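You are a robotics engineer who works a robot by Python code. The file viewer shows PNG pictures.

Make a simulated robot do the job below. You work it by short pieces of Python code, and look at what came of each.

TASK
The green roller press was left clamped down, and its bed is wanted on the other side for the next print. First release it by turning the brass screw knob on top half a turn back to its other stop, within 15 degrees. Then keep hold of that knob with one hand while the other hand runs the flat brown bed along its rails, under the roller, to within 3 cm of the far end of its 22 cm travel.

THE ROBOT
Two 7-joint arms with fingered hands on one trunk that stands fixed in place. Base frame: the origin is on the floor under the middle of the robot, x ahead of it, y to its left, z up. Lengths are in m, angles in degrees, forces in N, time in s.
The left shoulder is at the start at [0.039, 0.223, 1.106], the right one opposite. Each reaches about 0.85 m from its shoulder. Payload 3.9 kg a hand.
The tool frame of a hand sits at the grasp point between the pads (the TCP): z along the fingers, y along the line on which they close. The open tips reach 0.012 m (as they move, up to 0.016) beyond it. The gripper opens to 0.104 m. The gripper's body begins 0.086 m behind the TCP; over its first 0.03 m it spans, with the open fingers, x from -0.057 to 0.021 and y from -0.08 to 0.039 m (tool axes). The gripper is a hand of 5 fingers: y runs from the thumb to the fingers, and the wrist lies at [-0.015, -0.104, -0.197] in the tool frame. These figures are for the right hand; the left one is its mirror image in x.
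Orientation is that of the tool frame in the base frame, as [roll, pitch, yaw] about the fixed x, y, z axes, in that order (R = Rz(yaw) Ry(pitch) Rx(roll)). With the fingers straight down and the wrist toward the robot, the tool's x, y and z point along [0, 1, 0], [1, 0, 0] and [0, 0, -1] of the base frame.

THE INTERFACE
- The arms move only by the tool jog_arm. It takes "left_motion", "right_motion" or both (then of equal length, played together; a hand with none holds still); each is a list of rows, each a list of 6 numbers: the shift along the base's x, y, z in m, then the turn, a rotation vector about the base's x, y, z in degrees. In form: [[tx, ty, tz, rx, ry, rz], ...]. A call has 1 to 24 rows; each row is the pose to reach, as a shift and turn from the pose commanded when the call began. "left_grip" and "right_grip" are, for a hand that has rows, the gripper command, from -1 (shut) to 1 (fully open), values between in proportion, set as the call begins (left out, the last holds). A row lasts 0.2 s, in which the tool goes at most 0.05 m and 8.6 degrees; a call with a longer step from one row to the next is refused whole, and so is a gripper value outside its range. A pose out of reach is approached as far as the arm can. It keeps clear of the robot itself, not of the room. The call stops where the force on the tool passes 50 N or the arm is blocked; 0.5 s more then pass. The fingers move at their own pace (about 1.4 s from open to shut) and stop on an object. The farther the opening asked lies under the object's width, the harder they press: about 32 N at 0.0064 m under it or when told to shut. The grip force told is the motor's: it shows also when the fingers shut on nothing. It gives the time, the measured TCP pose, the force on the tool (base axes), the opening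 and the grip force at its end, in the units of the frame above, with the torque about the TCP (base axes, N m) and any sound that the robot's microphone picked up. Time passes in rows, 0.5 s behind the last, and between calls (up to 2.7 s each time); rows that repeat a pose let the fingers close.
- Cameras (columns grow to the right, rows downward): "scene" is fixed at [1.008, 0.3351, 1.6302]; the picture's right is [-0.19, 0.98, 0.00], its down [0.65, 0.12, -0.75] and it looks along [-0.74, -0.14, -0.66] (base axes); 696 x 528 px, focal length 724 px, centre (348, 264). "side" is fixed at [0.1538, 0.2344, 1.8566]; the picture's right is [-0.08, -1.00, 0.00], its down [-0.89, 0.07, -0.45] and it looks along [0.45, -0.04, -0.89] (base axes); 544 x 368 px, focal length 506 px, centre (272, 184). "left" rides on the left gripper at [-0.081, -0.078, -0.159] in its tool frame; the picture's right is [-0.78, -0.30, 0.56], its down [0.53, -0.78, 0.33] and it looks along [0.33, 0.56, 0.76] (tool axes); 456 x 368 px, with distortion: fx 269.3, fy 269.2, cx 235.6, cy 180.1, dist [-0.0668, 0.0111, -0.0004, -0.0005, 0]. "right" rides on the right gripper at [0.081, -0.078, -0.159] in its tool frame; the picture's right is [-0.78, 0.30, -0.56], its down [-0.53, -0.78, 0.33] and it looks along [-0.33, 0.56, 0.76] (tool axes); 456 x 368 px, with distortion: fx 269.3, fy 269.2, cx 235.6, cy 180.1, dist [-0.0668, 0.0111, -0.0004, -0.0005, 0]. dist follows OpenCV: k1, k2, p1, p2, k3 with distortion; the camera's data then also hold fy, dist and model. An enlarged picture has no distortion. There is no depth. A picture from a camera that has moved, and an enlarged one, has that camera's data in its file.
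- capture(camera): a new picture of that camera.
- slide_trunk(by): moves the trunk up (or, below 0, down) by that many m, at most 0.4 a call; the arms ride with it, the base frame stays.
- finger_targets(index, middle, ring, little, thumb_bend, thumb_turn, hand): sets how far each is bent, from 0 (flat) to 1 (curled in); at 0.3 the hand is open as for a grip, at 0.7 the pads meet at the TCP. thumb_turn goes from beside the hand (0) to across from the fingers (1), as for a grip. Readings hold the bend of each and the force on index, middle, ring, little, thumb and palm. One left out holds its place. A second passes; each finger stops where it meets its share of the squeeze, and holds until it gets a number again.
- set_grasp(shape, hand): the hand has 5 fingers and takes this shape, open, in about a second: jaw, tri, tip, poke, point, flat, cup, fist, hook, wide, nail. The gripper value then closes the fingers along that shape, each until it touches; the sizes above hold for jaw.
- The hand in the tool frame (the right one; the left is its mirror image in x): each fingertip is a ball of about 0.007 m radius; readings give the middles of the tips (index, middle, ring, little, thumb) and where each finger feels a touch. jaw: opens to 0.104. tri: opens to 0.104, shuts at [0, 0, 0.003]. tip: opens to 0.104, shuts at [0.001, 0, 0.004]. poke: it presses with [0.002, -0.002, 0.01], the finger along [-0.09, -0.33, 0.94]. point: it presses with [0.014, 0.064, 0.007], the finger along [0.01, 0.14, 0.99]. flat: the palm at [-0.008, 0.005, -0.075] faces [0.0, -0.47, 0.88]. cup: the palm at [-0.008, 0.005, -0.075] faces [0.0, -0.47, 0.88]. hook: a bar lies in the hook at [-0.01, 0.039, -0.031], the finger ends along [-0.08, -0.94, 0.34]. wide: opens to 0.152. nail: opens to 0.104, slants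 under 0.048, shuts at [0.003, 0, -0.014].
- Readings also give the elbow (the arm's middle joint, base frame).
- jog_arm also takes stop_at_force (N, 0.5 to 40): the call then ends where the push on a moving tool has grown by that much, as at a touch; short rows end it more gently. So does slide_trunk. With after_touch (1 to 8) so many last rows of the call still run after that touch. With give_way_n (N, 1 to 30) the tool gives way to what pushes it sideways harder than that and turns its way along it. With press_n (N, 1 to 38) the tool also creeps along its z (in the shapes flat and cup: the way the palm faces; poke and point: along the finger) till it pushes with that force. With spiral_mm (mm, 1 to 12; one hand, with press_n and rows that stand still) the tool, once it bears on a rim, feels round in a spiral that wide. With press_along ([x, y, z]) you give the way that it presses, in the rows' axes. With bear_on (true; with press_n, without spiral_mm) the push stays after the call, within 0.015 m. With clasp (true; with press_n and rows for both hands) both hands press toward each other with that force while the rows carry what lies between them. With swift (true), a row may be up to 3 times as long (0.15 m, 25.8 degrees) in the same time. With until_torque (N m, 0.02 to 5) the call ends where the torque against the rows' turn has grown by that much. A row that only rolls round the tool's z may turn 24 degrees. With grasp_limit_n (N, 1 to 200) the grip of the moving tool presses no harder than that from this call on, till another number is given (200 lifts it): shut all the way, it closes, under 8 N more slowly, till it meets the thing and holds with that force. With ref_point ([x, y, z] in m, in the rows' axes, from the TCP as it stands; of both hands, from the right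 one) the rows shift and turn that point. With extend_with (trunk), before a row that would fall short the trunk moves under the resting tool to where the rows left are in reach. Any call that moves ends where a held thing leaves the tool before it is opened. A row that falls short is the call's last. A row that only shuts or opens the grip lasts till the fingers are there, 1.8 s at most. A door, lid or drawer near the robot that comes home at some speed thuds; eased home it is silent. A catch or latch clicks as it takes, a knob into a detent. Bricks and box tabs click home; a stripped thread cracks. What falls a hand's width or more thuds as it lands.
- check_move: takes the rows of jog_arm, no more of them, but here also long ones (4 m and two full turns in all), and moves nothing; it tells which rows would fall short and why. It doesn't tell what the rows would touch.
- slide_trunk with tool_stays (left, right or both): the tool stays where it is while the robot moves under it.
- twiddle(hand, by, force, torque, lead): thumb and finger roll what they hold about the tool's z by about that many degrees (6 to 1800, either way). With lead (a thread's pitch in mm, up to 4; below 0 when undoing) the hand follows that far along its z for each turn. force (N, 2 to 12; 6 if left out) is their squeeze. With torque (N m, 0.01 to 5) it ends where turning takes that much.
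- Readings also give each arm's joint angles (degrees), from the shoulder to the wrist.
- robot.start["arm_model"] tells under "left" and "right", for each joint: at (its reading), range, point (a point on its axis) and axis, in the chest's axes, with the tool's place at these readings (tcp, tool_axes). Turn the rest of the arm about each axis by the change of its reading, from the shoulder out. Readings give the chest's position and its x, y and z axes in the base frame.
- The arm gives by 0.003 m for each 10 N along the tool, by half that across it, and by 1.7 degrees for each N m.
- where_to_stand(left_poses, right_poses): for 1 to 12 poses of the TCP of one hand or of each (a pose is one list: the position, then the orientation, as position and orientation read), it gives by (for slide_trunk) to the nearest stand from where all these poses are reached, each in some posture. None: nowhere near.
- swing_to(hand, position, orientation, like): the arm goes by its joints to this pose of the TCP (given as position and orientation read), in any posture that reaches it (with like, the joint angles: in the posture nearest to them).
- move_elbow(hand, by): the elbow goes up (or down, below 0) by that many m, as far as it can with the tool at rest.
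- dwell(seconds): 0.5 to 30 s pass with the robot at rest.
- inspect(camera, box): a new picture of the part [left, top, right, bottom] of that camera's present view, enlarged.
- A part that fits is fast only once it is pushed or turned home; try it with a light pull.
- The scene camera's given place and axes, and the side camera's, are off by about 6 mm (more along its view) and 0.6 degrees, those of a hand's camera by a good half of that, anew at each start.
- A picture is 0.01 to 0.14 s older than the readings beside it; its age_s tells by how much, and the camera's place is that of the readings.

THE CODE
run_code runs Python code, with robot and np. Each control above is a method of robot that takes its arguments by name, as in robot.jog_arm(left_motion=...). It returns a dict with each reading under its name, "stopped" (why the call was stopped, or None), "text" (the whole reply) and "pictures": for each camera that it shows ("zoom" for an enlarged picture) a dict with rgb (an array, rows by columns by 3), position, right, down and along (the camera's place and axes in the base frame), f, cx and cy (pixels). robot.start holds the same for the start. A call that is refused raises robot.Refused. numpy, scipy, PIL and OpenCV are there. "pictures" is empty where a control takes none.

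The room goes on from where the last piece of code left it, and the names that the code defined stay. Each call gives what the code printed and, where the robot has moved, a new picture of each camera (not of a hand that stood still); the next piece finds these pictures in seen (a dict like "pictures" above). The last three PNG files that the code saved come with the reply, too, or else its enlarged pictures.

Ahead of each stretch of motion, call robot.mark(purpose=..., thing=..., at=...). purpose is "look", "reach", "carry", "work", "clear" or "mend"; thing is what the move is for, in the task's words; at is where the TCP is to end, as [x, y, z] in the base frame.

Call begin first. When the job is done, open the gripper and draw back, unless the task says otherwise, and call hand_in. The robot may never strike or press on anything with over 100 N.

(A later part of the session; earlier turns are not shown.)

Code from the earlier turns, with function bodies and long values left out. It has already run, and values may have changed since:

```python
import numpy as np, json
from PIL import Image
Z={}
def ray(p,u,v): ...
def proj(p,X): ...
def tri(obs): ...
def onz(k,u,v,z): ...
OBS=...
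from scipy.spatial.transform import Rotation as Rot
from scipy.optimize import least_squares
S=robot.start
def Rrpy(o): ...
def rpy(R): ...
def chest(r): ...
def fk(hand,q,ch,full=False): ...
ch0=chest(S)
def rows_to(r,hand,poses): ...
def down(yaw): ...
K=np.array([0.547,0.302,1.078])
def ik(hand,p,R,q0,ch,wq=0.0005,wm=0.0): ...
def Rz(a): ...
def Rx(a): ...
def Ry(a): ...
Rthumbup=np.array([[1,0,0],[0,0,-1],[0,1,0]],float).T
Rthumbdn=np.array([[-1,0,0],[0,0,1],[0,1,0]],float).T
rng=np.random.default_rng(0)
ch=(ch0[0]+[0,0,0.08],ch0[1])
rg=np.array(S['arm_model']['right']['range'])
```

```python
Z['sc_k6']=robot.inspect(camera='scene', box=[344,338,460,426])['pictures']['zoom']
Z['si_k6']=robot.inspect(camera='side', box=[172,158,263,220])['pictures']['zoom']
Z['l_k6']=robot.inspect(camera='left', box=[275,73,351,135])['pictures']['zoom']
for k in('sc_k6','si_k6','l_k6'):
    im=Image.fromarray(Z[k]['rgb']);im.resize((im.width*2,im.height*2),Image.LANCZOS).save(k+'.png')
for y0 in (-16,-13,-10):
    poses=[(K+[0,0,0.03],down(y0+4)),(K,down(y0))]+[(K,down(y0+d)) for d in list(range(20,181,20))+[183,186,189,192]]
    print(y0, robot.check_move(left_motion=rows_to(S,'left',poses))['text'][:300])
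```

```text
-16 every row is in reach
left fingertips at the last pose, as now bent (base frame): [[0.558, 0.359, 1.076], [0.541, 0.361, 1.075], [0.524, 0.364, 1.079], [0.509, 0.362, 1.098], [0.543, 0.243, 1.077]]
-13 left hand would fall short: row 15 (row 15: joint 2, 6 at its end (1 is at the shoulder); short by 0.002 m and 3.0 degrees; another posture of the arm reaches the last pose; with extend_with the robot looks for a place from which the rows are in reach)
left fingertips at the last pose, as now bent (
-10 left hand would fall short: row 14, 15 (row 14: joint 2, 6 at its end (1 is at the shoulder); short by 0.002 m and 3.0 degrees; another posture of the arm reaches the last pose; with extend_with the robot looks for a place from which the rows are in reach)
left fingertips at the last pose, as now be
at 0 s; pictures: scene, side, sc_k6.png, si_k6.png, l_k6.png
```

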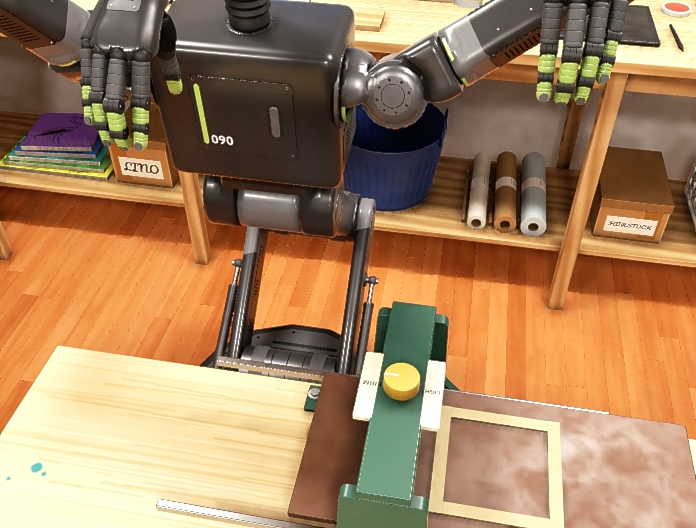

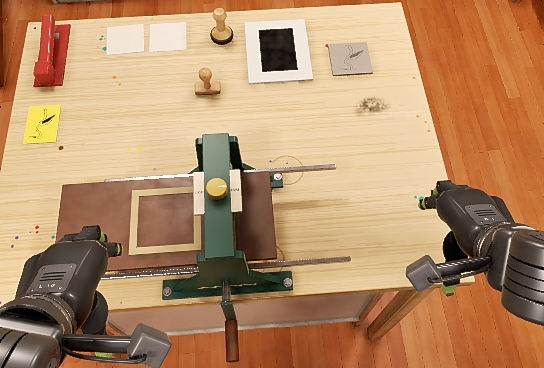

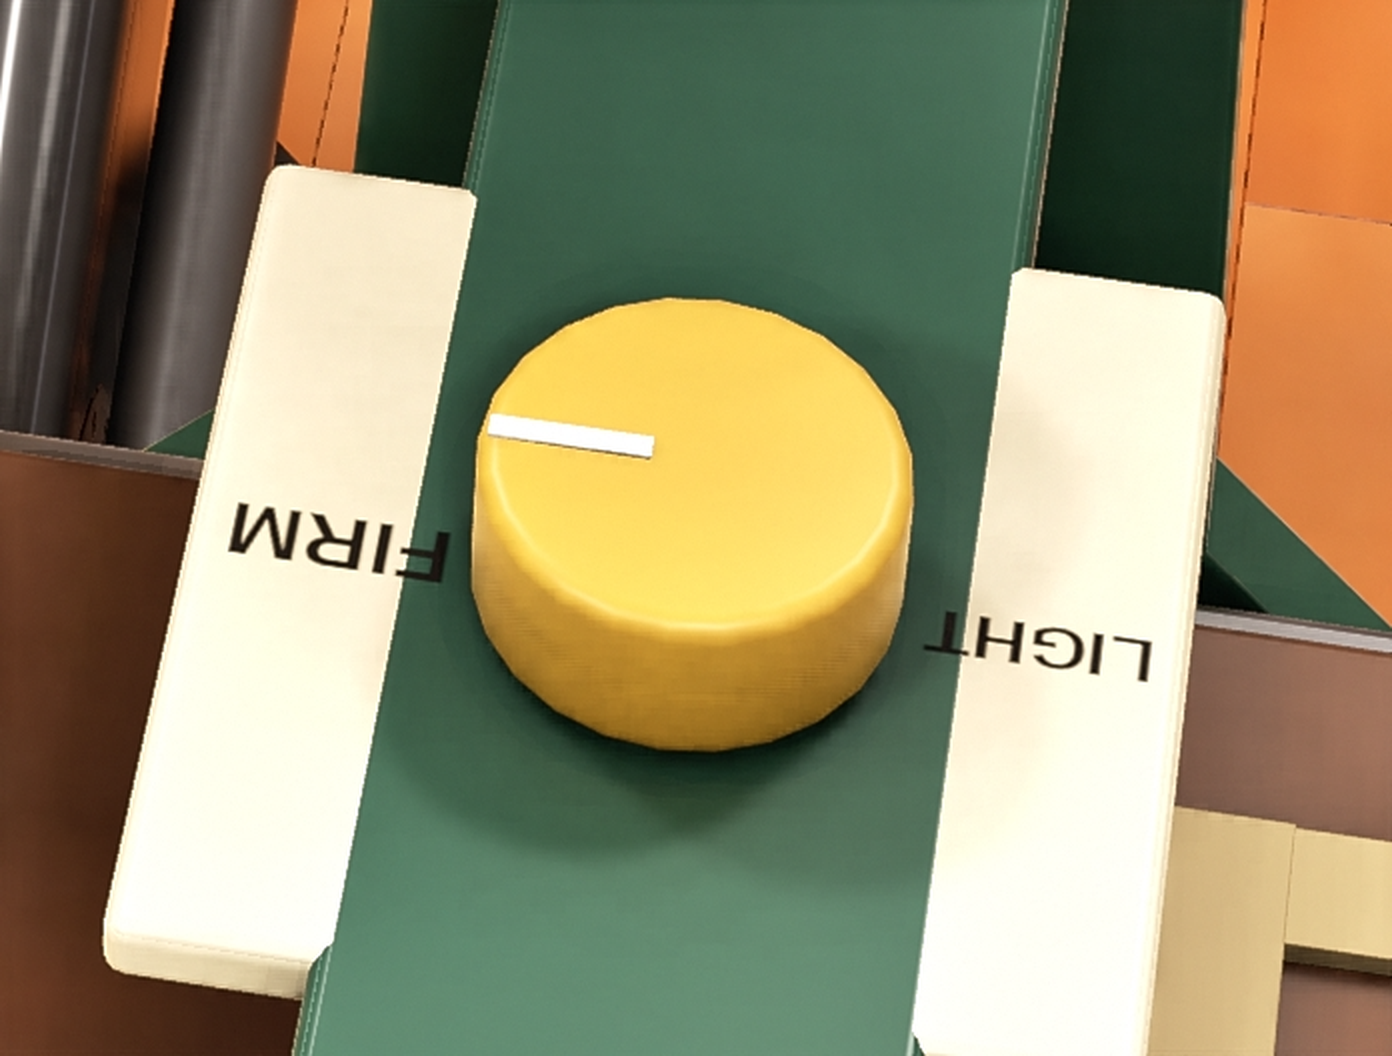

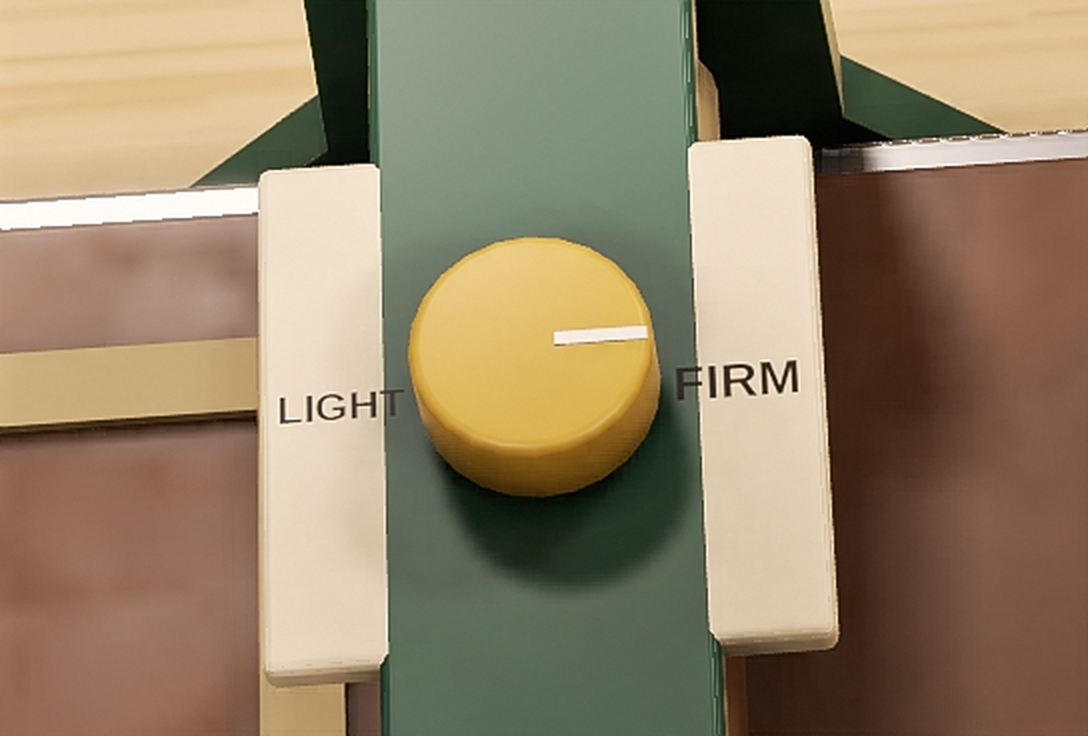

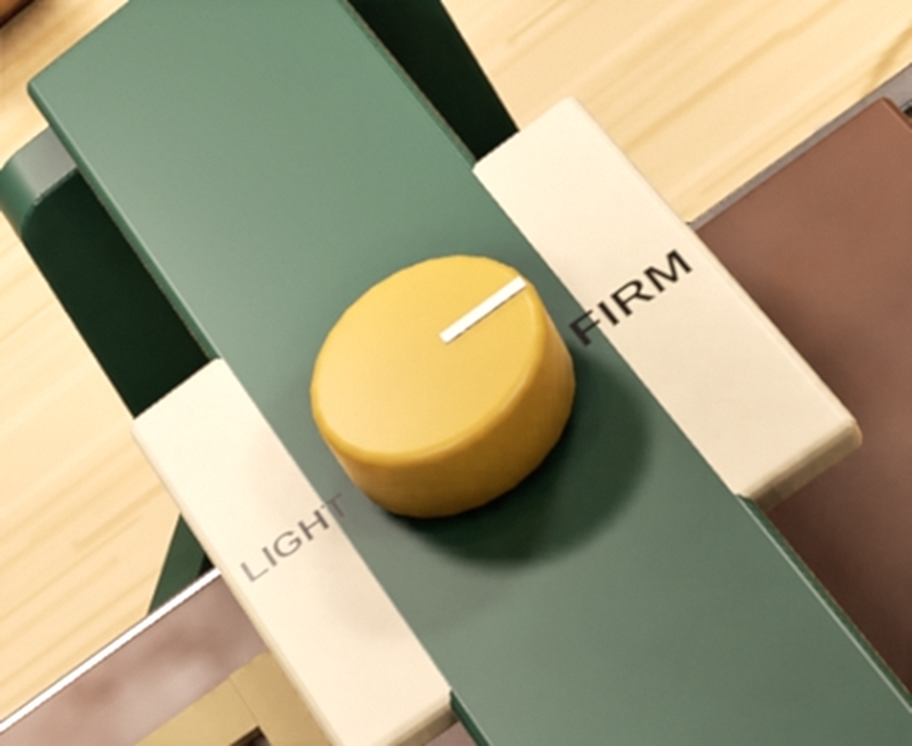

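```python
OBS.update({
'mark_in':[('sc_k6',653/2,446/2),('si_k6',554/2,338/2),('l_k6',444/2,338/2)],
'mark_out':[('sc_k6',489/2,424/2),('si_k6',647/2,332/2),('l_k6',524/2,283/2)],
'knob_top':[('sc_k6',694/2,462/2),('si_k6',531/2,341/2),('l_k6',427/2,357/2)],
'pl_R_near_in':[('sc_k6',476/2,194/2),('si_k6',711/2,632/2),('l_k6',737/2,494/2),('r_press',34,92)],
'pl_R_far_in':[('sc_k6',333/2,942/2),('si_k6',689/2,147/2),('l_k6',473/2,168/2),('r_press',137,29)],
'pl_L_near_in':[('sc_k6',1012/2,273/2),('si_k6',387/2,655/2),('l_k6',449/2,692/2)],
'pl_L_far_in':[('sc_k6',913/2,1033/2),('si_k6',379/2,169/2),('l_k6',219/2,360/2)],
})
OBS.pop('frame_L_far',None)
def camof(k): return {'sc':'scene','si':'side','l':'left','r':'right'}[k.split('_')[0]]
cams=['scene','side','left','right']
def corr(p,c):
    # c: 3 shift (camera axes), 3 turn (camera axes, rad)
    A=np.array([p['right'],p['down'],p['along']]).T
    A2=A@Rot.from_rotvec(c[3:]).as_matrix()
    q=dict(p);q['position']=p['position']+A@c[:3];q['right'],q['down'],q['along']=A2.T
    return q
def bundle(OBS,extra=None,verbose=True):
    names=list(OBS)
    x0=np.r_[np.zeros(24),np.concatenate([tri(OBS[n])[0] for n in names])]
    def f(x):
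        C={c:x[6*i:6*i+6] for i,c in enumerate(cams)};X=dict(zip(names,x[24:].reshape(-1,3)))
        r=[]
        for c in cams:
            s=1 if c in('scene','side') else 0.55
            r+=list(C[c][:3]/(np.array([.003,.003,.006])*s))+list(C[c][3:]/(np.radians(.35)*s))
        for n in names:
            for k,u,v in OBS[n]:
                p=corr(Z[k],C[camof(k)])
                r+=list((proj(p,X[n])-[u,v])/p['f']*np.linalg.norm(X[n]-p['position'])/0.0007)
        if extra: r+=extra(X,C)
        return np.array(r)
    s=least_squares(f,x0,loss='soft_l1',f_scale=2,x_scale=0.003)
    cov=np.linalg.inv(s.jac.T@s.jac);sd=np.sqrt(np.diag(cov))
    C={c:s.x[6*i:6*i+6] for i,c in enumerate(cams)};X=dict(zip(names,s.x[24:].reshape(-1,3)))
    if verbose:
        for c in cams: print(c,C[c][:3]*1000,np.degrees(C[c][3:]))
        for i,n in enumerate(names): print(n,np.round(X[n],4).tolist(),sd[24+3*i:27+3*i]*1000,[np.round(proj(corr(Z[k],C[camof(k)]),X[n])-[u,v],1).tolist() for k,u,v in OBS[n]])
    return X,C
def flat(X,C):
    r=[]
    for g in (['bed_R_far','bed_R_near','bed_L_near'],['pl_R_near_in','pl_R_far_in','pl_L_near_in','pl_L_far_in'],['rail_far_R','rail_near_R'],['bridge_near_R','bridge_near_L','bridge_far_R','bridge_far_L']):
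        z=np.array([X[n][2] for n in g]);r+=list((z-z.mean())/0.0007)
    return r
X,C=bundle(OBS,flat)
```

```text
scene [-0.026 -0.454 -0.002] [-0.213  0.055 -0.155]
side [-1.374 -2.937  2.765] [ 0.409 -0.222 -0.526]
left [-0.469 -1.225 -4.932] [-0.014  0.137 -0.217]
right [-1.684  1.5    2.106] [-0.086  0.049  0.224]
knob_top [0.5526, 0.3031, 1.0797] [2.378 1.598 3.131] [[-0.5, 0.0], [0.5, 0.5], [-0.7, -0.0]]
mark_in [0.5525, 0.2997, 1.0808] [2.376 1.591 3.124] [[-0.3, -0.2], [0.3, -0.1], [-0.3, 0.3]]
mark_out [0.5525, 0.2864, 1.0805] [2.376 1.572 3.13 ] [[0.4, 0.3], [0.0, 0.5], [-0.1, -0.4]]
bed_R_far [0.6453, 0.2061, 0.9533] [2.933 1.716 3.976] [[0.5, -0.4], [-0.7, 0.7], [0.4, 0.5], [1.2, -0.6]]
bed_R_near [0.4609, 0.2046, 0.9534] [2.207 1.646 4.052] [[-0.8, 0.5], [0.4, -0.4], [-0.3, -0.5], [-1.4, 0.7]]
bed_L_near [0.4582, 0.6186, 0.9536] [2.418 3.081 4.01 ] [[0.4, 0.2], [0.3, 0.0]]
frame_L_near [0.4842, 0.4789, 0.9583] [2.362 2.303 4.026] [[-0.2, 0.1], [-0.4, 0.1], [0.3, 0.1]]
rail_far_R [0.6536, 0.0678, 0.9417] [3.049 2.025 4.144] [[-0.1, -0.7], [-0.3, 0.3], [0.1, -0.4], [-0.1, 0.0]]
rail_near_R [0.454, 0.0665, 0.9419] [2.264 1.981 4.262] [[-0.5, 0.2], [-0.5, 0.5], [-0.0, -0.5]]
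bolt_near_R [0.4345, 0.1842, 0.8788] [2.236 1.764 4.808] [[1.2, 0.3], [1.1, 0.2], [-0.4, 0.6], [0.6, -1.2]]
bridge_near_R [0.4334, 0.2781, 1.0615] [2.069 1.563 3.392] [[-0.4, 0.4], [-0.0, -0.9], [0.6, 1.6]]
bridge_near_L [0.4314, 0.3262, 1.0609] [2.068 1.649 3.388] [[-1.7, -0.4], [-0.5, 0.8], [-0.6, -1.3]]
bridge_far_R [0.6724, 0.2797, 1.0613] [3.233 1.695 3.456] [[0.4, -0.1], [-0.2, 0.2]]
bridge_far_L [0.6731, 0.3279, 1.0611] [3.264 1.79  3.459] [[0.7, 0.7], [-0.8, -0.3]]
crank_end [0.3024, 0.3029, 0.8145] [ 2.454  1.892 11.66 ] [[-0.0, 0.1], [-0.0, -0.1]]
pl_R_near_in [0.5127, 0.2798, 1.0627] [2.24  1.564 3.223] [[-0.1, -0.3], [-0.3, -0.2], [-0.8, -0.7], [-0.1, 0.4]]
pl_R_far_in [0.5925, 0.2804, 1.0628] [2.541 1.595 3.202] [[-0.8, 0.2], [-0.0, -0.5], [-0.4, 0.5], [-0.1, 0.2]]
pl_L_near_in [0.5124, 0.3265, 1.0624] [2.266 1.649 3.232] [[2.3, -0.8], [-0.2, -0.1], [0.8, -1.1]]
pl_L_far_in [0.5921, 0.3271, 1.0626] [2.548 1.679 3.198] [[2.0, -0.2], [-0.4, -0.4], [1.1, -0.5]]
at 0 s; pictures: none, as the robot has not moved
```

```python
from scipy.spatial.transform import Slerp
K=np.array([0.5526,0.3031,1.080])
def ease(n):
    t=np.arange(1,n+1)/n
    return 0.5*(3*t**2-2*t**3)+0.5*t
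def bez(P,t):
    P=[np.array(p,float) for p in P]
    while len(P)>1: P=[(1-t)*a+t*b for a,b in zip(P,P[1:])]
    return P[0]
def path(r,hand,ctrl,R1,n,rot_end=1.0):
    p0=np.array(r[hand+'_position']);R0=Rrpy(r[hand+'_orientation'])
    sl=Slerp([0,1],Rot.from_matrix([R0,R1]))
    return [(bez([p0]+ctrl,t),sl(min(1,t/rot_end)).as_matrix()) for t in ease(n)]
def steps(rows):
    r=np.vstack([np.zeros(6),rows]);R=Rot.from_rotvec(r[:,3:],degrees=True)
    return np.linalg.norm(np.diff(r[:,:3],axis=0),axis=1).max(), np.degrees((R[1:]*R[:-1].inv()).magnitude()).max()
n=19
Lp=path(S,'left',[[0.47,0.34,1.25],K+[0,0,0.045]],down(-4),n)
RB=Rz(-10)@Rthumbup
Rp=path(S,'right',[[0.50,-0.01,1.16],[0.545,0.04,0.98],[0.552,0.14,0.955]],RB,n)
Lr=rows_to(S,'left',Lp);Rr=rows_to(S,'right',Rp)
print(steps(Lr),steps(Rr))
print(robot.check_move(left_motion=Lr,right_motion=Rr)['text'])
# clearance of the right hand's box from the rails and bed
box=np.array([[x,y,z] for x in np.linspace(-0.058,0.024,5) for y in np.linspace(-0.08,0.074,7) for z in np.linspace(-0.129,0.016,6)]+[[0.081,-0.078,-0.159],[-0.015,-0.104,-0.197]])
def dbox(P,lo,hi): return np.linalg.norm(np.maximum(0,np.maximum(np.array(lo)-P,P-np.array(hi))),axis=1).min()
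for p,R in Rp[9:]:
    Q=p+box@R.T
    print(p,round(dbox(Q,[.448,.06,.93],[.46,.54,.945]),3),round(dbox(Q,[.648,.06,.93],[.66,.54,.945]),3),round(dbox(Q,[.46,.204,.94],[.646,.62,.955]),3),round(Q[:,2].min()-0.865,3))
for y0 in (-17,-14,-11):
    poses=Lp[3::3]+[(K,down(y0))]+[(K,down(y0+d)) for d in list(range(20,181,20))+[183,186,189,192]]
    print(y0, len(poses),robot.check_move(left_motion=rows_to(S,'left',poses))['text'][:200])
poses=Rp[3::3]+[(np.array([0.56,y,0.949]),RB) for y in (0.23,0.15,0.08,0.0,-0.06)]
print(robot.check_move(right_motion=rows_to(S,'right',poses))['text'][:200])
```

```text
(np.float64(0.0207028953939919), np.float64(6.174210992740894)) (np.float64(0.027243431514384745), np.float64(8.276409579277367))
every row is in reach
left fingertips at the last pose, as now bent (base frame): [[0.543, 0.245, 1.123], [0.56, 0.243, 1.122], [0.577, 0.241, 1.126], [0.592, 0.243, 1.145], [0.557, 0.362, 1.124]]
right fingertips at the last pose, as now bent (base frame): [[0.559, 0.14, 0.898], [0.542, 0.144, 0.897], [0.525, 0.143, 0.897], [0.506, 0.127, 0.899], [0.553, 0.14, 1.015]]
[0.512 0.034 1.065] 0.091 0.105 0.18 0.117
[0.522 0.044 1.043] 0.067 0.084 0.16 0.092
[0.53  0.056 1.023] 0.046 0.069 0.142 0.07
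[0.537 0.069 1.006] 0.034 0.064 0.125 0.052
[0.542 0.082 0.991] 0.032 0.062 0.11 0.038
[0.545 0.095 0.978] 0.033 0.066 0.095 0.028
[0.548 0.108 0.969] 0.032 0.069 0.079 0.021
[0.55  0.12  0.962] 0.029 0.07 0.063 0.017
[0.551 0.131 0.958] 0.025 0.07 0.049 0.016
[0.552 0.14  0.955] 0.019 0.07 0.038 0.016
-17 20 every row is in reach
left fingertips at the last pose, as now bent (base frame): [[0.564, 0.36, 1.078], [0.547, 0.363, 1.077], [0.53, 0.365, 1.081], [0.515, 0.363, 1.1], [0.548, 0.244, 1.079]]
-14 20 left hand would fall short: row 20 (row 20: joint 2, 6 at its end (1 is at the shoulder); short by 0.003 m and 3.0 degrees; another posture of the arm reaches the last pose; with extend_with the robot
-11 20 left hand would fall short: row 19, 20 (row 19: joint 2, 6 at its end (1 is at the shoulder); short by 0.002 m and 4.0 degrees; another posture of the arm reaches the last pose; with extend_with the r
every row is in reach
right fingertips at the last pose, as now bent (base frame): [[0.567, -0.06, 0.892], [0.55, -0.056, 0.891], [0.533, -0.057, 0.891], [0.514, -0.073, 0.893], [0.561, -0.06, 1.009]]
at 0 s; pictures: scene, side
```

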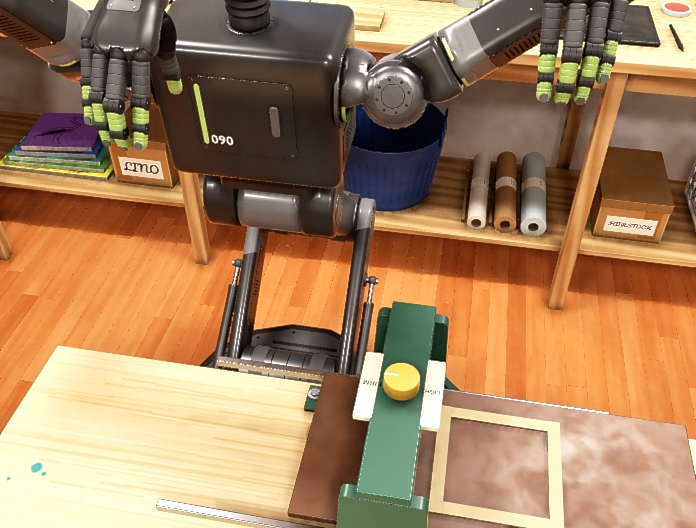

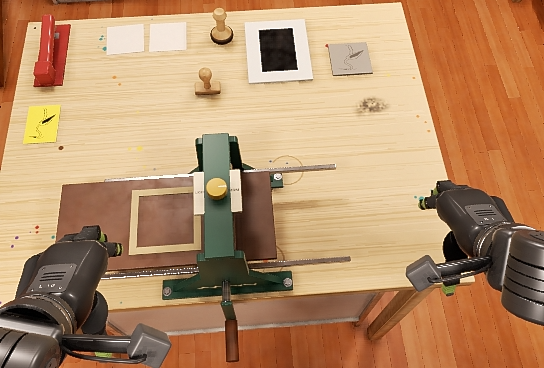

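```python
def show(r,hands=('left','right')):
    print('t',r['t'],'stopped',r['stopped'])
    for k,v in r.items():
        if k in('text','pictures','t','stopped'): continue
        if k.split('_')[0] in('left','right') and k.split('_')[0] not in hands: continue
        print(' ',k,v)
def gv(w): return -1+2*w/0.104
robot.mark(purpose='reach',thing='brass screw knob',at=K.tolist())
r=robot.set_grasp(shape='tri',hand='left')
Lp=path(r,'left',[[0.47,0.34,1.25],K+[0,0,0.045]],down(-4),n)
Rp=path(r,'right',[[0.51,-0.01,1.16],[0.555,0.04,0.98],[0.558,0.14,0.955]],RB,n)
r=robot.jog_arm(left_motion=rows_to(r,'left',Lp),right_motion=rows_to(r,'right',Rp),left_grip=gv(0.058),right_grip=gv(0.045))
cmd={'left':Lp[-1],'right':Rp[-1]}
show(r)
```

```text
t 6.0 stopped None
  left_position [0.5521, 0.3044, 1.1261]
  left_orientation [179.9, -0.1, -3.9]
  left_wrist_force [-0.4, -0.2, 0.0]
  left_moment [-0.02, 0.03, -0.02]
  left_width 0.0571
  left_gripper_force 0.0
  left_shape tri
  left_bend [0.47, 0.48, 0.95, 0.96, 0.5, 1.0]
  left_finger forces [0.1, 0.0, 0.1, 0.1, 0.0, 0.0]
  left_fingertips [[-0.0085, 0.0359, 0.0039], [0.0093, 0.0354, 0.0036], [0.0247, -0.0065, -0.055], [0.0361, -0.0079, -0.0618], [0.0, -0.0376, 0.0026]]
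  left_joint angles [-53.4, 143.9, 66.6, 41.2, 147.8, -102.8, -81.6]
  left_elbow [0.2806, 0.4025, 1.2402]
  right_position [0.5589, 0.1378, 0.9559]
  right_orientation [-90.1, 0.1, -10.3]
  right_wrist_force [-0.6, -0.9, 0.1]
  right_moment [0.03, 0.03, 0.01]
  right_width 0.0451
  right_gripper_force 0.0
  right_shape jaw
  right_bend [0.53, 0.53, 0.53, 0.53, 0.53, 1.0]
  right_finger forces [0.0, 0.0, 0.0, 0.0, 0.0, 0.0]
  right_fingertips [[0.0057, 0.03, 0.004], [-0.0112, 0.028, 0.0042], [-0.0272, 0.0297, -0.0004], [-0.0422, 0.0323, -0.0121], [0.0005, -0.03, 0.0028]]
  right_joint angles [91.8, 19.7, -91.7, 82.9, -71.1, 36.8, -28.3]
  right_elbow [0.3554, -0.3145, 1.0781]
  left joints allow a turn about the tool's z of [0.0, -170.0]
  right joints allow a turn about the tool's z of [280.0, -20.0]
  trunk travel left (down, up) [-0.225, 0.166]
  chest position [0.0026, 0.0015, 1.1069]
  chest axes [[0.9946, -0.0001, -0.1041], [0.0, 1.0, -0.0011], [0.1041, 0.0011, 0.9946]]
at 6 s; pictures: scene, right, left, side
```

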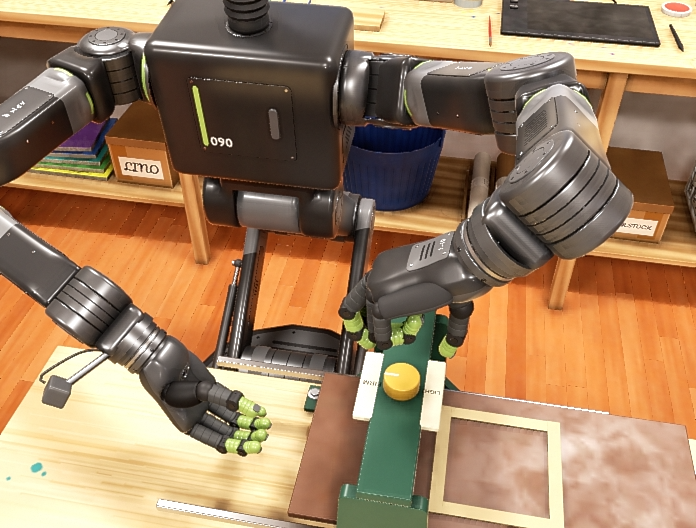

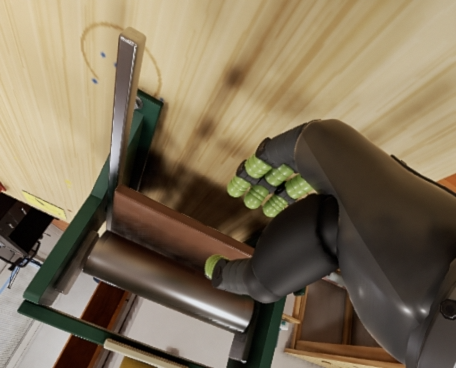

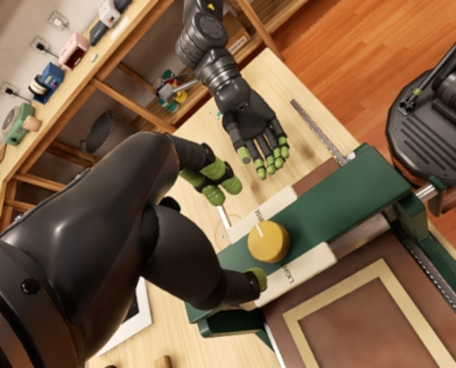

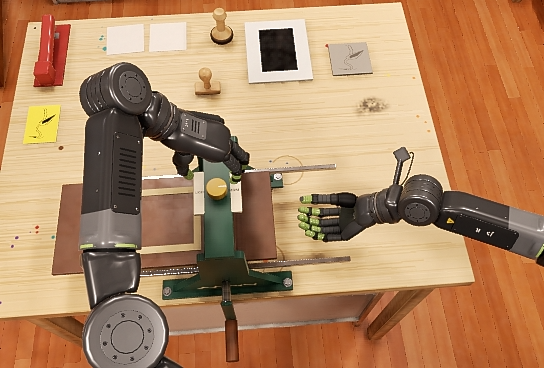

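```python
r1=r
Z['l_k2']=robot.inspect(camera='left', box=[205,185,345,305])['pictures']['zoom']
Z['r_b2']=robot.inspect(camera='right', box=[60,140,320,368])['pictures']['zoom']
Z['l_w2']=robot.inspect(camera='left', box=[170,90,456,368])['pictures']['zoom']
for k in('l_k2','r_b2','l_w2'):
    im=Image.fromarray(Z[k]['rgb']);im.resize((im.width*2,im.height*2),Image.LANCZOS).save(k+'.png')
    print(k)
    for nme in X:
        uv=proj(corr(Z[k],C[camof(k)]),X[nme])*2
        if 0<uv[0]<912 and 0<uv[1]<746: print('  ',nme,uv)
```

```text
l_k2
   knob_top [396.272 336.191]
   mark_in [383.513 313.957]
   mark_out [348.16  237.488]
   bed_R_far [184.741 275.805]
   pl_R_near_in [592.903  86.191]
   pl_R_far_in [198.395 358.778]
   pl_L_near_in [760.905 353.593]
   pl_L_far_in [307.375 630.419]
r_b2
   bed_R_far [233.814 198.241]
   bed_R_near [790.033 457.593]
   bed_L_near [453.568 517.659]
   frame_L_near [473.381 498.952]
   pl_R_far_in [189.97  690.296]
   pl_L_far_in [190.739 672.152]
l_w2
   knob_top [350.687 389.07 ]
   mark_in [345.395 379.849]
   mark_out [330.733 348.135]
   bed_R_far [262.958 364.027]
   bed_R_near [522.233 178.322]
   rail_far_R [201.461 216.119]
   rail_near_R [419.509  35.375]
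   bolt_near_R [573.793 178.269]
   bridge_near_R [626.158 149.065]
   bridge_near_L [738.728 254.214]
   bridge_far_R [132.876 491.065]
   bridge_far_L [159.04  607.915]
   pl_R_near_in [432.236 285.388]
   pl_R_far_in [268.621 398.438]
   pl_L_near_in [501.911 396.288]
   pl_L_far_in [313.818 511.096]
at 6 s; pictures: l_k2.png, r_b2.png, l_w2.png
```

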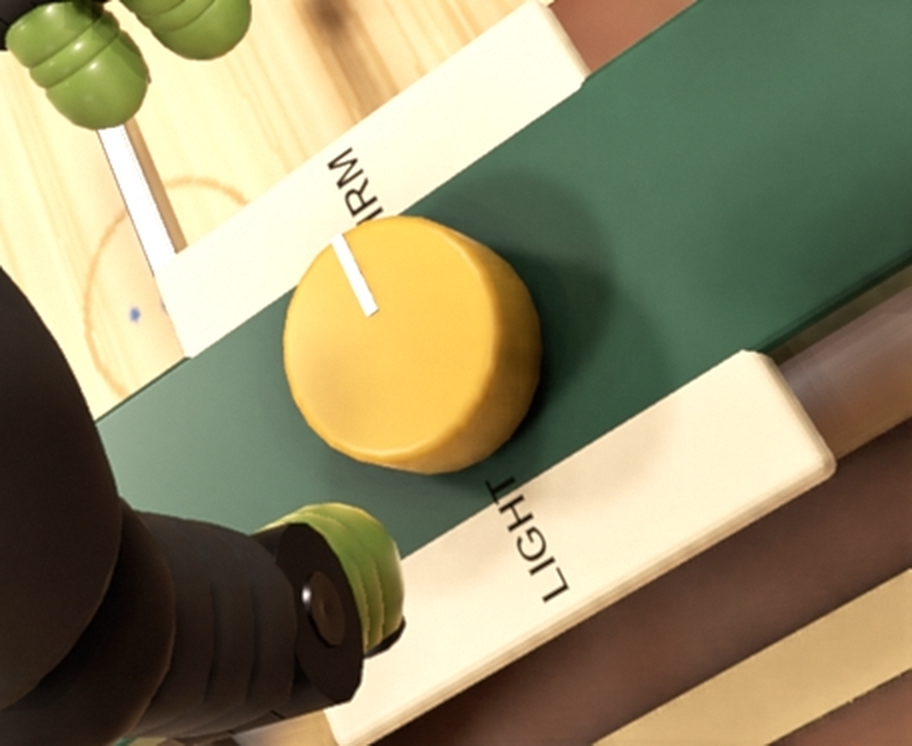

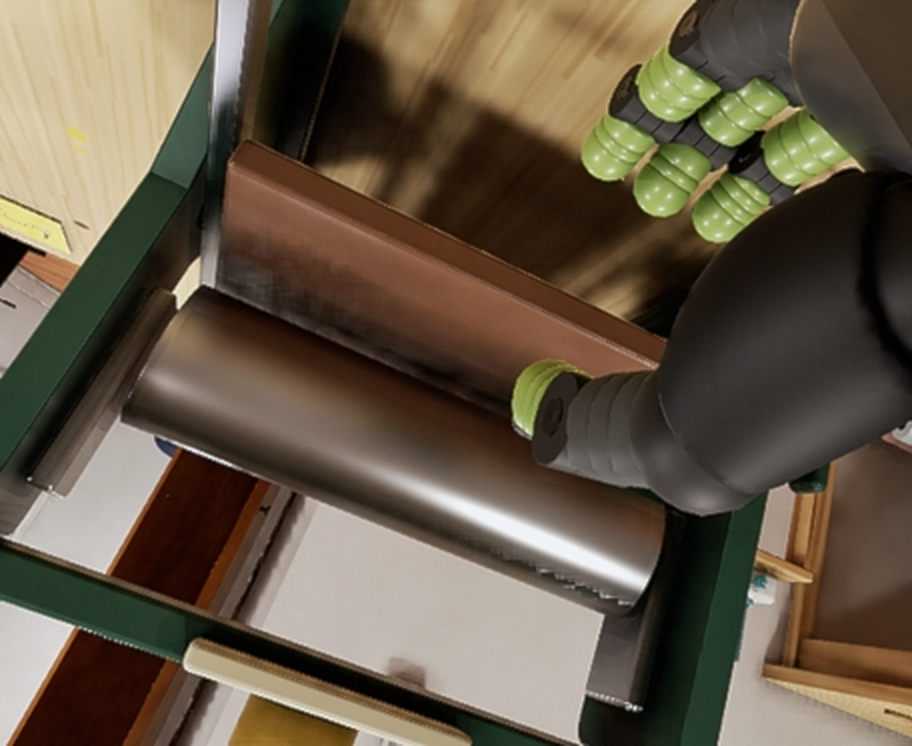

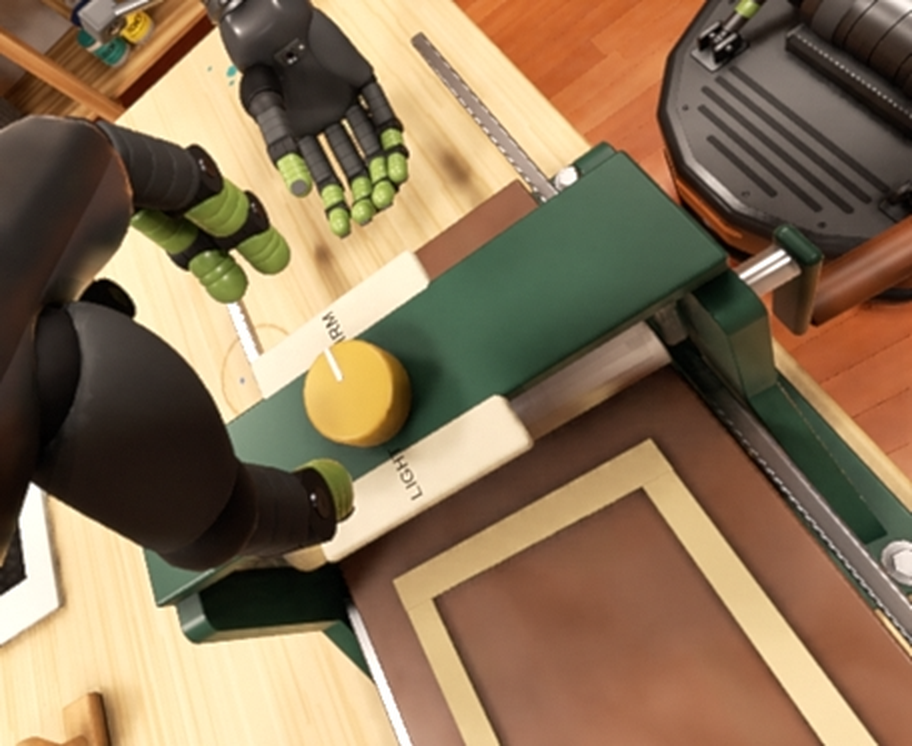

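```python
O2={k:list(v) for k,v in OBS.items()}
def add(n,k,u,v): O2.setdefault(n,[]).append((k,u/2,v/2))
add('mark_in','l_k2',372,313);add('mark_out','l_k2',337,236);add('knob_top','l_k2',391,337)
add('pl_R_near_in','l_k2',583,84);add('pl_R_far_in','l_k2',192,357);add('pl_L_near_in','l_k2',744,350)
add('bed_R_near','l_w2',519,180);add('rail_near_R','l_w2',417,38);add('bolt_near_R','l_w2',568,177);add('bridge_near_R','l_w2',621,150);add('bridge_near_L','l_w2',728,254)
add('bed_R_far','r_b2',230,162)
def tips(r,h): return np.array(r[h+'_position'])+np.array(r[h+'_fingertips'])@Rrpy(r[h+'_orientation']).T
TL=tips(r1,'left');TR=tips(r1,'right')
ctl=[('l_k2',TL[0],104/2,85/2),('l_k2',TL[1],204/2,15/2),('r_b2',TR[0],610/2,153/2),('r_b2',TR[1],662/2,188/2),('r_b2',TR[2],720/2,213/2),('l_w2',TR[0],341/2,226/2)]
for k,T,u,v in ctl: print(k,proj(Z[k],T)*2,proj(corr(Z[k],C[camof(k)]),T)*2,(u*2,v*2))
def ex(X,C):
    rr=flat(X,C)
    for k,T,u,v in ctl:
        p=corr(Z[k],C[camof(k)])
        rr+=list((proj(p,T)-[u,v])/p['f']*np.linalg.norm(T-p['position'])/0.0012)
    return rr
X2,C2=bundle(O2,ex)
p=corr(Z['r_b2'],C2['right'])
for dz in (0,0.008,0.01,0.012): print(dz,proj(p,X2['bed_R_far']-[0,0,dz])*2)
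```

```text
l_k2 [210.059   9.743] [209.512  17.624] (104.0, 85.0)
l_k2 [106.663  82.131] [108.042  87.837] (204.0, 15.0)
r_b2 [609.033 165.17 ] [615.266 158.21 ] (610.0, 153.0)
r_b2 [657.398 206.119] [664.113 199.492] (662.0, 188.0)
r_b2 [716.423 227.256] [723.685 220.661] (720.0, 213.0)
l_w2 [345.839 222.576] [344.167 224.691] (341.0, 226.0)
scene [-1.353  1.397 -3.717] [-0.317 -0.013 -0.097]
side [-0.976 -2.862  0.508] [ 0.374 -0.1   -0.522]
left [ 0.694 -0.591 -4.411] [ 0.004  0.267 -0.193]
right [-0.929  3.535  3.773] [-0.207  0.158  0.162]
knob_top [0.5541, 0.3017, 1.075] [0.621 0.564 1.002] [[0.2, 0.8], [0.0, 0.9], [-0.8, 0.7], [-1.3, -1.1]]
mark_in [0.5541, 0.2981, 1.0764] [0.616 0.561 0.995] [[-0.5, 0.2], [0.2, -0.6], [-0.5, -0.0], [0.9, -0.4]]
mark_out [0.5541, 0.2847, 1.0761] [0.61  0.555 0.99 ] [[0.0, 0.2], [0.1, 0.1], [-0.2, -0.9], [1.0, 0.1]]
bed_R_far [0.6478, 0.2033, 0.9472] [0.611 0.667 0.723] [[0.1, 0.4], [-0.7, 0.6], [0.4, 0.6], [1.3, -0.6], [0.2, 0.6]]
bed_R_near [0.4617, 0.2021, 0.9473] [0.455 0.456 0.919] [[-0.4, 0.7], [0.3, -0.4], [-0.4, -0.2], [-1.5, 0.8], [-0.5, -0.3]]
bed_L_near [0.4593, 0.6195, 0.9475] [1.06  1.134 1.046] [[0.3, 0.3], [0.3, 0.1]]
frame_L_near [0.4854, 0.4787, 0.9524] [0.77  0.793 1.24 ] [[-0.4, 0.1], [-0.4, 0.2], [0.2, 0.0]]
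rail_far_R [0.6559, 0.0638, 0.9357] [0.85  0.739 1.034] [[-0.2, -0.5], [-0.3, 0.5], [0.2, -0.4], [-0.1, 0.1]]
rail_near_R [0.4547, 0.0628, 0.9356] [0.587 0.63  1.048] [[-0.0, 0.8], [-0.6, 0.5], [-0.1, -0.4], [-0.3, -0.3]]
bolt_near_R [0.435, 0.1811, 0.8727] [0.498 0.53  1.271] [[0.9, -0.8], [1.3, -0.2], [-0.2, 0.6], [0.8, -1.2], [0.5, 0.7]]
bridge_near_R [0.4337, 0.2764, 1.0568] [0.523 0.465 0.995] [[0.2, -0.3], [-0.1, -0.7], [0.9, 2.1], [-0.6, 0.3]]
bridge_near_L [0.4321, 0.3247, 1.0563] [0.54  0.478 1.006] [[-1.8, -0.6], [-0.4, 0.7], [-0.4, -1.5], [0.2, 0.3]]
bridge_far_R [0.6748, 0.2777, 1.0565] [1.236 0.792 1.207] [[0.4, -0.1], [-0.2, 0.2]]
bridge_far_L [0.6755, 0.3263, 1.0563] [1.285 0.847 1.217] [[0.6, 0.7], [-0.9, -0.3]]
crank_end [0.3018, 0.3011, 0.8071] [ 1.434  0.693 10.603] [[-0.0, 0.1], [-0.0, -0.2]]
pl_R_near_in [0.5138, 0.278, 1.058] [0.498 0.481 0.846] [[-0.3, -0.8], [-0.1, 0.0], [-0.3, -0.6], [-0.2, 0.4], [-0.4, 0.9]]
pl_R_far_in [0.5943, 0.2786, 1.0581] [0.622 0.571 0.84 ] [[-1.3, 0.7], [-0.0, -0.4], [-0.2, 0.6], [-0.1, 0.0], [0.1, -0.3]]
pl_L_near_in [0.5137, 0.325, 1.0577] [0.556 0.537 0.925] [[1.8, -0.7], [-0.0, -0.6], [1.0, -1.5], [1.0, 0.4]]
pl_L_far_in [0.5939, 0.3256, 1.0578] [0.721 0.656 0.918] [[1.5, -0.2], [-0.5, -0.4], [1.0, -0.4]]
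0 [230.418 163.158]
0.008 [246.024 139.97 ]
0.01 [249.833 134.312]
0.012 [253.606 128.707]
at 6 s; pictures: none, as the robot has not moved
```

```python
ctl[0]=('l_k2',TL[1],104/2,85/2);ctl[1]=('l_k2',TL[0],204/2,15/2)
X2,C2=bundle(O2,ex,verbose=False)
for c in cams: print(c,C2[c][:3]*1000,np.degrees(C2[c][3:]))
for k in X2: print(k,np.round(X2[k],4).tolist())
for k,T,u,v in ctl: print(k,proj(corr(Z[k],C2[camof(k)]),T)*2,(u*2,v*2))
p=corr(Z['l_k2'],C2['left'])
rim=[onz(p,u/2,v/2,X2['knob_top'][2]) for u,v in((284,350),(300,280),(340,232),(400,216),(300,408),(345,455))]
print([round(float(np.linalg.norm((q-X2['knob_top'])[:2])),4) for q in rim])
print(np.degrees(np.arctan2(*(X2['rail_far_R']-X2['rail_near_R'])[1::-1])), np.degrees(np.arctan2(*(X2['bed_L_near']-X2['bed_R_near'])[1::-1])),np.degrees(np.arctan2(*(X2['bed_R_far']-X2['bed_R_near'])[1::-1])))
```

```text
scene [-1.585  1.334 -4.489] [-0.303  0.001 -0.088]
side [-0.933 -3.132 -0.329] [ 0.37  -0.097 -0.508]
left [ 0.301 -0.74  -4.975] [ 0.001  0.276 -0.181]
right [-1.028  3.491  3.351] [-0.221  0.199  0.188]
knob_top [0.5542, 0.3016, 1.0753]
mark_in [0.5542, 0.2981, 1.0767]
mark_out [0.5542, 0.2846, 1.0764]
bed_R_far [0.6479, 0.2032, 0.9474]
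bed_R_near [0.4617, 0.202, 0.9476]
bed_L_near [0.4593, 0.6197, 0.9478]
frame_L_near [0.4854, 0.4788, 0.9526]
rail_far_R [0.656, 0.0636, 0.9359]
rail_near_R [0.4547, 0.0627, 0.9359]
bolt_near_R [0.435, 0.181, 0.8729]
bridge_near_R [0.4337, 0.2764, 1.0571]
bridge_near_L [0.4321, 0.3247, 1.0566]
bridge_far_R [0.6749, 0.2777, 1.0569]
bridge_far_L [0.6756, 0.3263, 1.0567]
crank_end [0.3016, 0.3012, 0.8077]
pl_R_near_in [0.5139, 0.278, 1.0583]
pl_R_far_in [0.5945, 0.2785, 1.0583]
pl_L_near_in [0.5138, 0.325, 1.058]
pl_L_far_in [0.5941, 0.3256, 1.0581]
l_k2 [98.557 84.763] (104.0, 85.0)
l_k2 [199.844  14.39 ] (204.0, 15.0)
r_b2 [610.414 148.356] (610.0, 153.0)
r_b2 [659.568 190.074] (662.0, 188.0)
r_b2 [719.458 211.476] (720.0, 213.0)
l_w2 [341.344 224.093] (341.0, 226.0)
[0.0179, 0.0179, 0.0181, 0.0176, 0.0178, 0.0182]
0.24491855905572504 90.31809697476388 0.35482015243751985
at 6 s; pictures: none, as the robot has not moved
```

```python
G=np.array([0.5542,0.3016,1.0715])
for y0 in (-16,-13):
    poses=[(G+[0,0,0.025],down(-10)),(G,down(y0))]+[(G,down(y0+d)) for d in list(range(10,181,10))+[184,187,190,193]]
    print(y0, len(poses),robot.check_move(left_motion=rows_to(r1,'left',poses))['text'][:200])
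q=np.array(r1['left_joint angles']);ch=chest(r1)
for y in list(range(-15,166,20))+[170,175]:
    q,e,er,m=ik('left',G,down(y),q,ch,wm=0.002);print(y,q.round(0),round(e,4),round(er,1),round(m,1))
```

```text
-16 24 left hand would fall short: row 24 (row 24: joint 1, 2 at its end (1 is at the shoulder); short by 0.002 m and 162.0 degrees; another posture of the arm reaches the last pose; with extend_with the rob
-13 24 left hand would fall short: row 23, 24 (row 23: joint 1, 2 at its end (1 is at the shoulder); short by 0.002 m and 162.0 degrees; another posture of the arm reaches the last pose; with extend_with the
-15 [ -59.  145.   67.   41.  147. -104.  -93.] 0.0 0.0 2.4
5 [-55. 136.  65.  57. 145. -88. -73.] 0.0 0.0 11.0
25 [-47. 130.  59.  70. 141. -73. -53.] 0.0 0.0 16.7
45 [-42. 126.  56.  81. 129. -62. -27.] 0.0 0.0 20.7
65 [-38. 125.  55.  90. 112. -57.   3.] 0.0 0.0 22.3
85 [-38. 125.  57.  96.  95. -62.  34.] 0.0 0.0 21.7
105 [-42. 128.  62.  98.  84. -73.  59.] 0.0 0.0 19.1
125 [-44. 133.  64.  96.  80. -85.  80.] 0.0 0.0 13.9
145 [-44. 140.  62.  91.  83. -94.  97.] 0.0 0.0 7.1
165 [ -45.  147.   58.   83.   89. -102.  112.] 0.0 0.0 0.0
170 [ -49.  147.   64.   81.   86. -108.  116.] 0.0 0.0 0.0
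175 [ -54.  147.   71.   78.   83. -114.  119.] 0.0 0.0 0.0
at 6 s; pictures: scene, side
```

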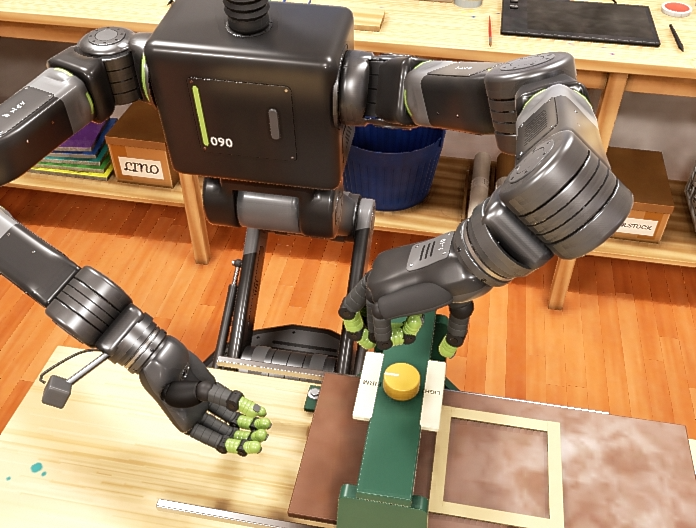

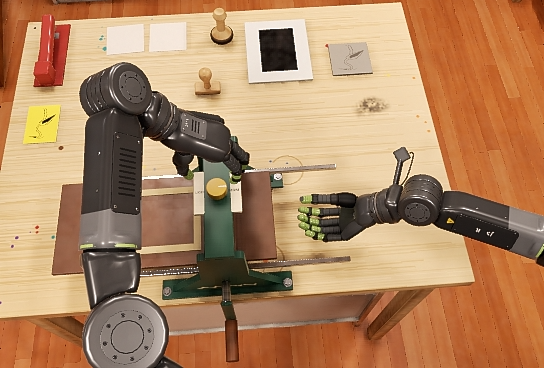

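```python
robot.mark(purpose='reach',thing='brass screw knob',at=G.tolist())
Lp=path(r1,'left',[[G[0],G[1],1.105],G],down(-15),6)
r=robot.jog_arm(left_motion=rows_to(r1,'left',Lp),stop_at_force=5)
show(r,['left'])
if r['stopped'] is None:
    r=robot.jog_arm(left_motion=[[0]*6],left_grip=-1)
    show(r,['left'])
    print(tips(r,'left'))
```

```text
t 8.6 stopped None
  left_position [0.5547, 0.3013, 1.0726]
  left_orientation [-179.9, -0.4, -15.2]
  left_wrist_force [0.5, -0.3, 0.0]
  left_moment [-0.02, 0.01, -0.02]
  left_width 0.0571
  left_gripper_force 0.1
  left_shape tri
  left_bend [0.47, 0.48, 0.95, 0.96, 0.5, 1.0]
  left_finger forces [0.1, 0.0, 0.0, 0.0, 0.0, 0.0]
  left_fingertips [[-0.0085, 0.0359, 0.0039], [0.0093, 0.0354, 0.0036], [0.0247, -0.0065, -0.055], [0.0361, -0.0079, -0.0618], [0.0, -0.0376, 0.0026]]
  left_joint angles [-59.4, 144.8, 67.2, 41.2, 146.5, -104.5, -93.4]
  left_elbow [0.295, 0.3981, 1.2123]
  left joints allow a turn about the tool's z of [0.0, -180.0]
  trunk travel left (down, up) [-0.225, 0.166]
  chest position [0.0029, 0.0017, 1.1069]
  chest axes [[0.9945, -0.0001, -0.1044], [0.0, 1.0, -0.0013], [0.1044, 0.0013, 0.9945]]
t 10.5 stopped None
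  left_position [0.5538, 0.3011, 1.0707]
  left_orientation [-179.8, -0.2, -15.0]
  left_wrist_force [-0.8, -0.1, 0.4]
  left_mean force [-0.07, -0.72, 0.07]
  left_moment [-0.03, 0.02, -0.01]
  left_width 0.0248
  left_gripper_force 32.5
  left_shape tri
  left_bend [0.59, 0.6, 0.98, 0.99, 0.58, 1.0]
  left_finger forces [15.1, 12.1, 0.0, 0.1, 28.1, 0.0]
  left_fingertips [[-0.0096, 0.021, 0.0042], [0.01, 0.0216, 0.0026], [0.0243, -0.008, -0.0601], [0.0363, -0.008, -0.0662], [-0.0001, -0.0204, 0.0034]]
  left_touch [[-0.0084, 0.0173, 0.0038], [0.0079, 0.017, 0.0032], None, None, [-0.0001, -0.0167, 0.0021]]
  left_joint angles [-59.4, 144.7, 67.2, 41.5, 146.5, -104.3, -93.3]
  left_elbow [0.295, 0.3981, 1.2123]
  left joints allow a turn about the tool's z of [0.0, -180.0]
  trunk travel left (down, up) [-0.225, 0.166]
  chest position [0.003, 0.0015, 1.1069]
  chest axes [[0.9945, -0.0001, -0.1045], [0.0, 1.0, -0.0011], [0.1045, 0.0011, 0.9945]]
[[0.539 0.283 1.066]
 [0.558 0.278 1.068]
 [0.579 0.302 1.131]
 [0.591 0.299 1.137]
 [0.559 0.321 1.067]]
at 11 s; pictures: scene, left, side
```

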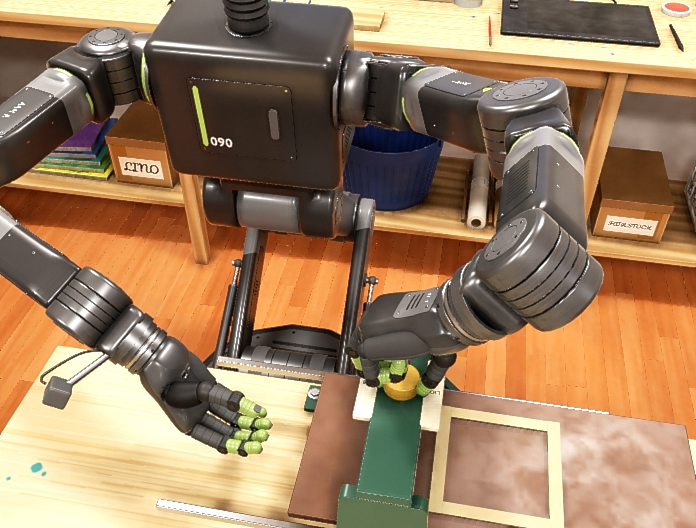

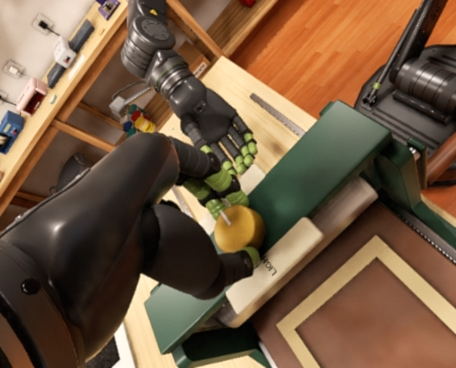

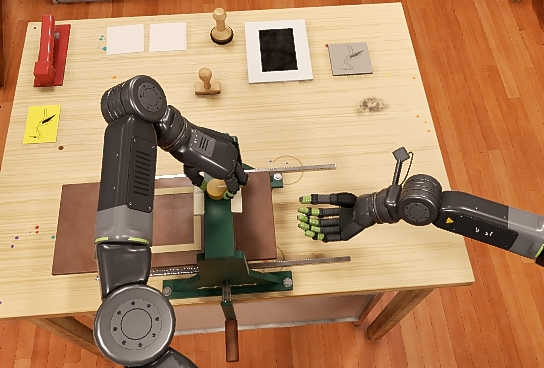

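```python
r2=r
Z['l_grip']=robot.inspect(camera='left', box=[190,180,300,280])['pictures']['zoom']
ref=Rrpy(r['left_orientation'])@np.array([-0.0003,0.0012,0]);ref[2]=0
ang=np.cumsum([2.5,4,6,7.5]+[8.2]*16+[7,5.5,4,2.3])
print(ang)
robot.mark(purpose='work',thing='brass screw knob',at=G.tolist())
r=robot.jog_arm(left_motion=[[0,0,0,0,0,float(a)] for a in ang],ref_point=ref.tolist(),until_torque=0.5)
show(r,['left'])
Z['l_grip2']=robot.inspect(camera='left', box=[190,180,300,280])['pictures']['zoom']
```

```text
[  2.5   6.5  12.5  20.   28.2  36.4  44.6  52.8  61.   69.2  77.4  85.6  93.8 102.  110.2 118.4 126.6 134.8 143.  151.2 158.2 163.7 167.7 170. ]
t 15.8 stopped None
  left_position [0.5533, 0.3001, 1.0716]
  left_orientation [-179.9, 0.1, 155.1]
  left_wrist_force [0.6, 4.7, 0.7]
  left_moment [0.02, -0.02, -0.04]
  left_width 0.023
  left_gripper_force 31.6
  left_shape tri
  left_bend [0.59, 0.61, 1.0, 1.0, 0.58, 1.0]
  left_finger forces [18.7, 13.0, 0.0, 0.0, 28.9, 0.0]
  left_fingertips [[-0.0091, 0.02, 0.0039], [0.0105, 0.0191, 0.0031], [0.0248, -0.0045, -0.0654], [0.0367, -0.0049, -0.0708], [-0.0017, -0.0209, 0.0021]]
  left_touch [[-0.0082, 0.0169, 0.0038], [0.0088, 0.0169, 0.0034], None, None, [-0.0014, -0.0177, 0.0017]]
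  left_joint angles [-42.3, 145.5, 55.6, 87.2, 88.2, -95.7, 105.7]
  left_elbow [0.2545, 0.3965, 1.2844]
  left joints allow a turn about the tool's z of [170.0, -10.0]
  trunk travel left (down, up) [-0.225, 0.166]
  chest position [0.0012, 0.0011, 1.109]
  chest axes [[0.9947, -0.0002, -0.1024], [0.0, 1.0, -0.0016], [0.1024, 0.0016, 0.9947]]
at 16 s; pictures: scene, right, left, side, 053_zoom.png, 055_zoom.png
```

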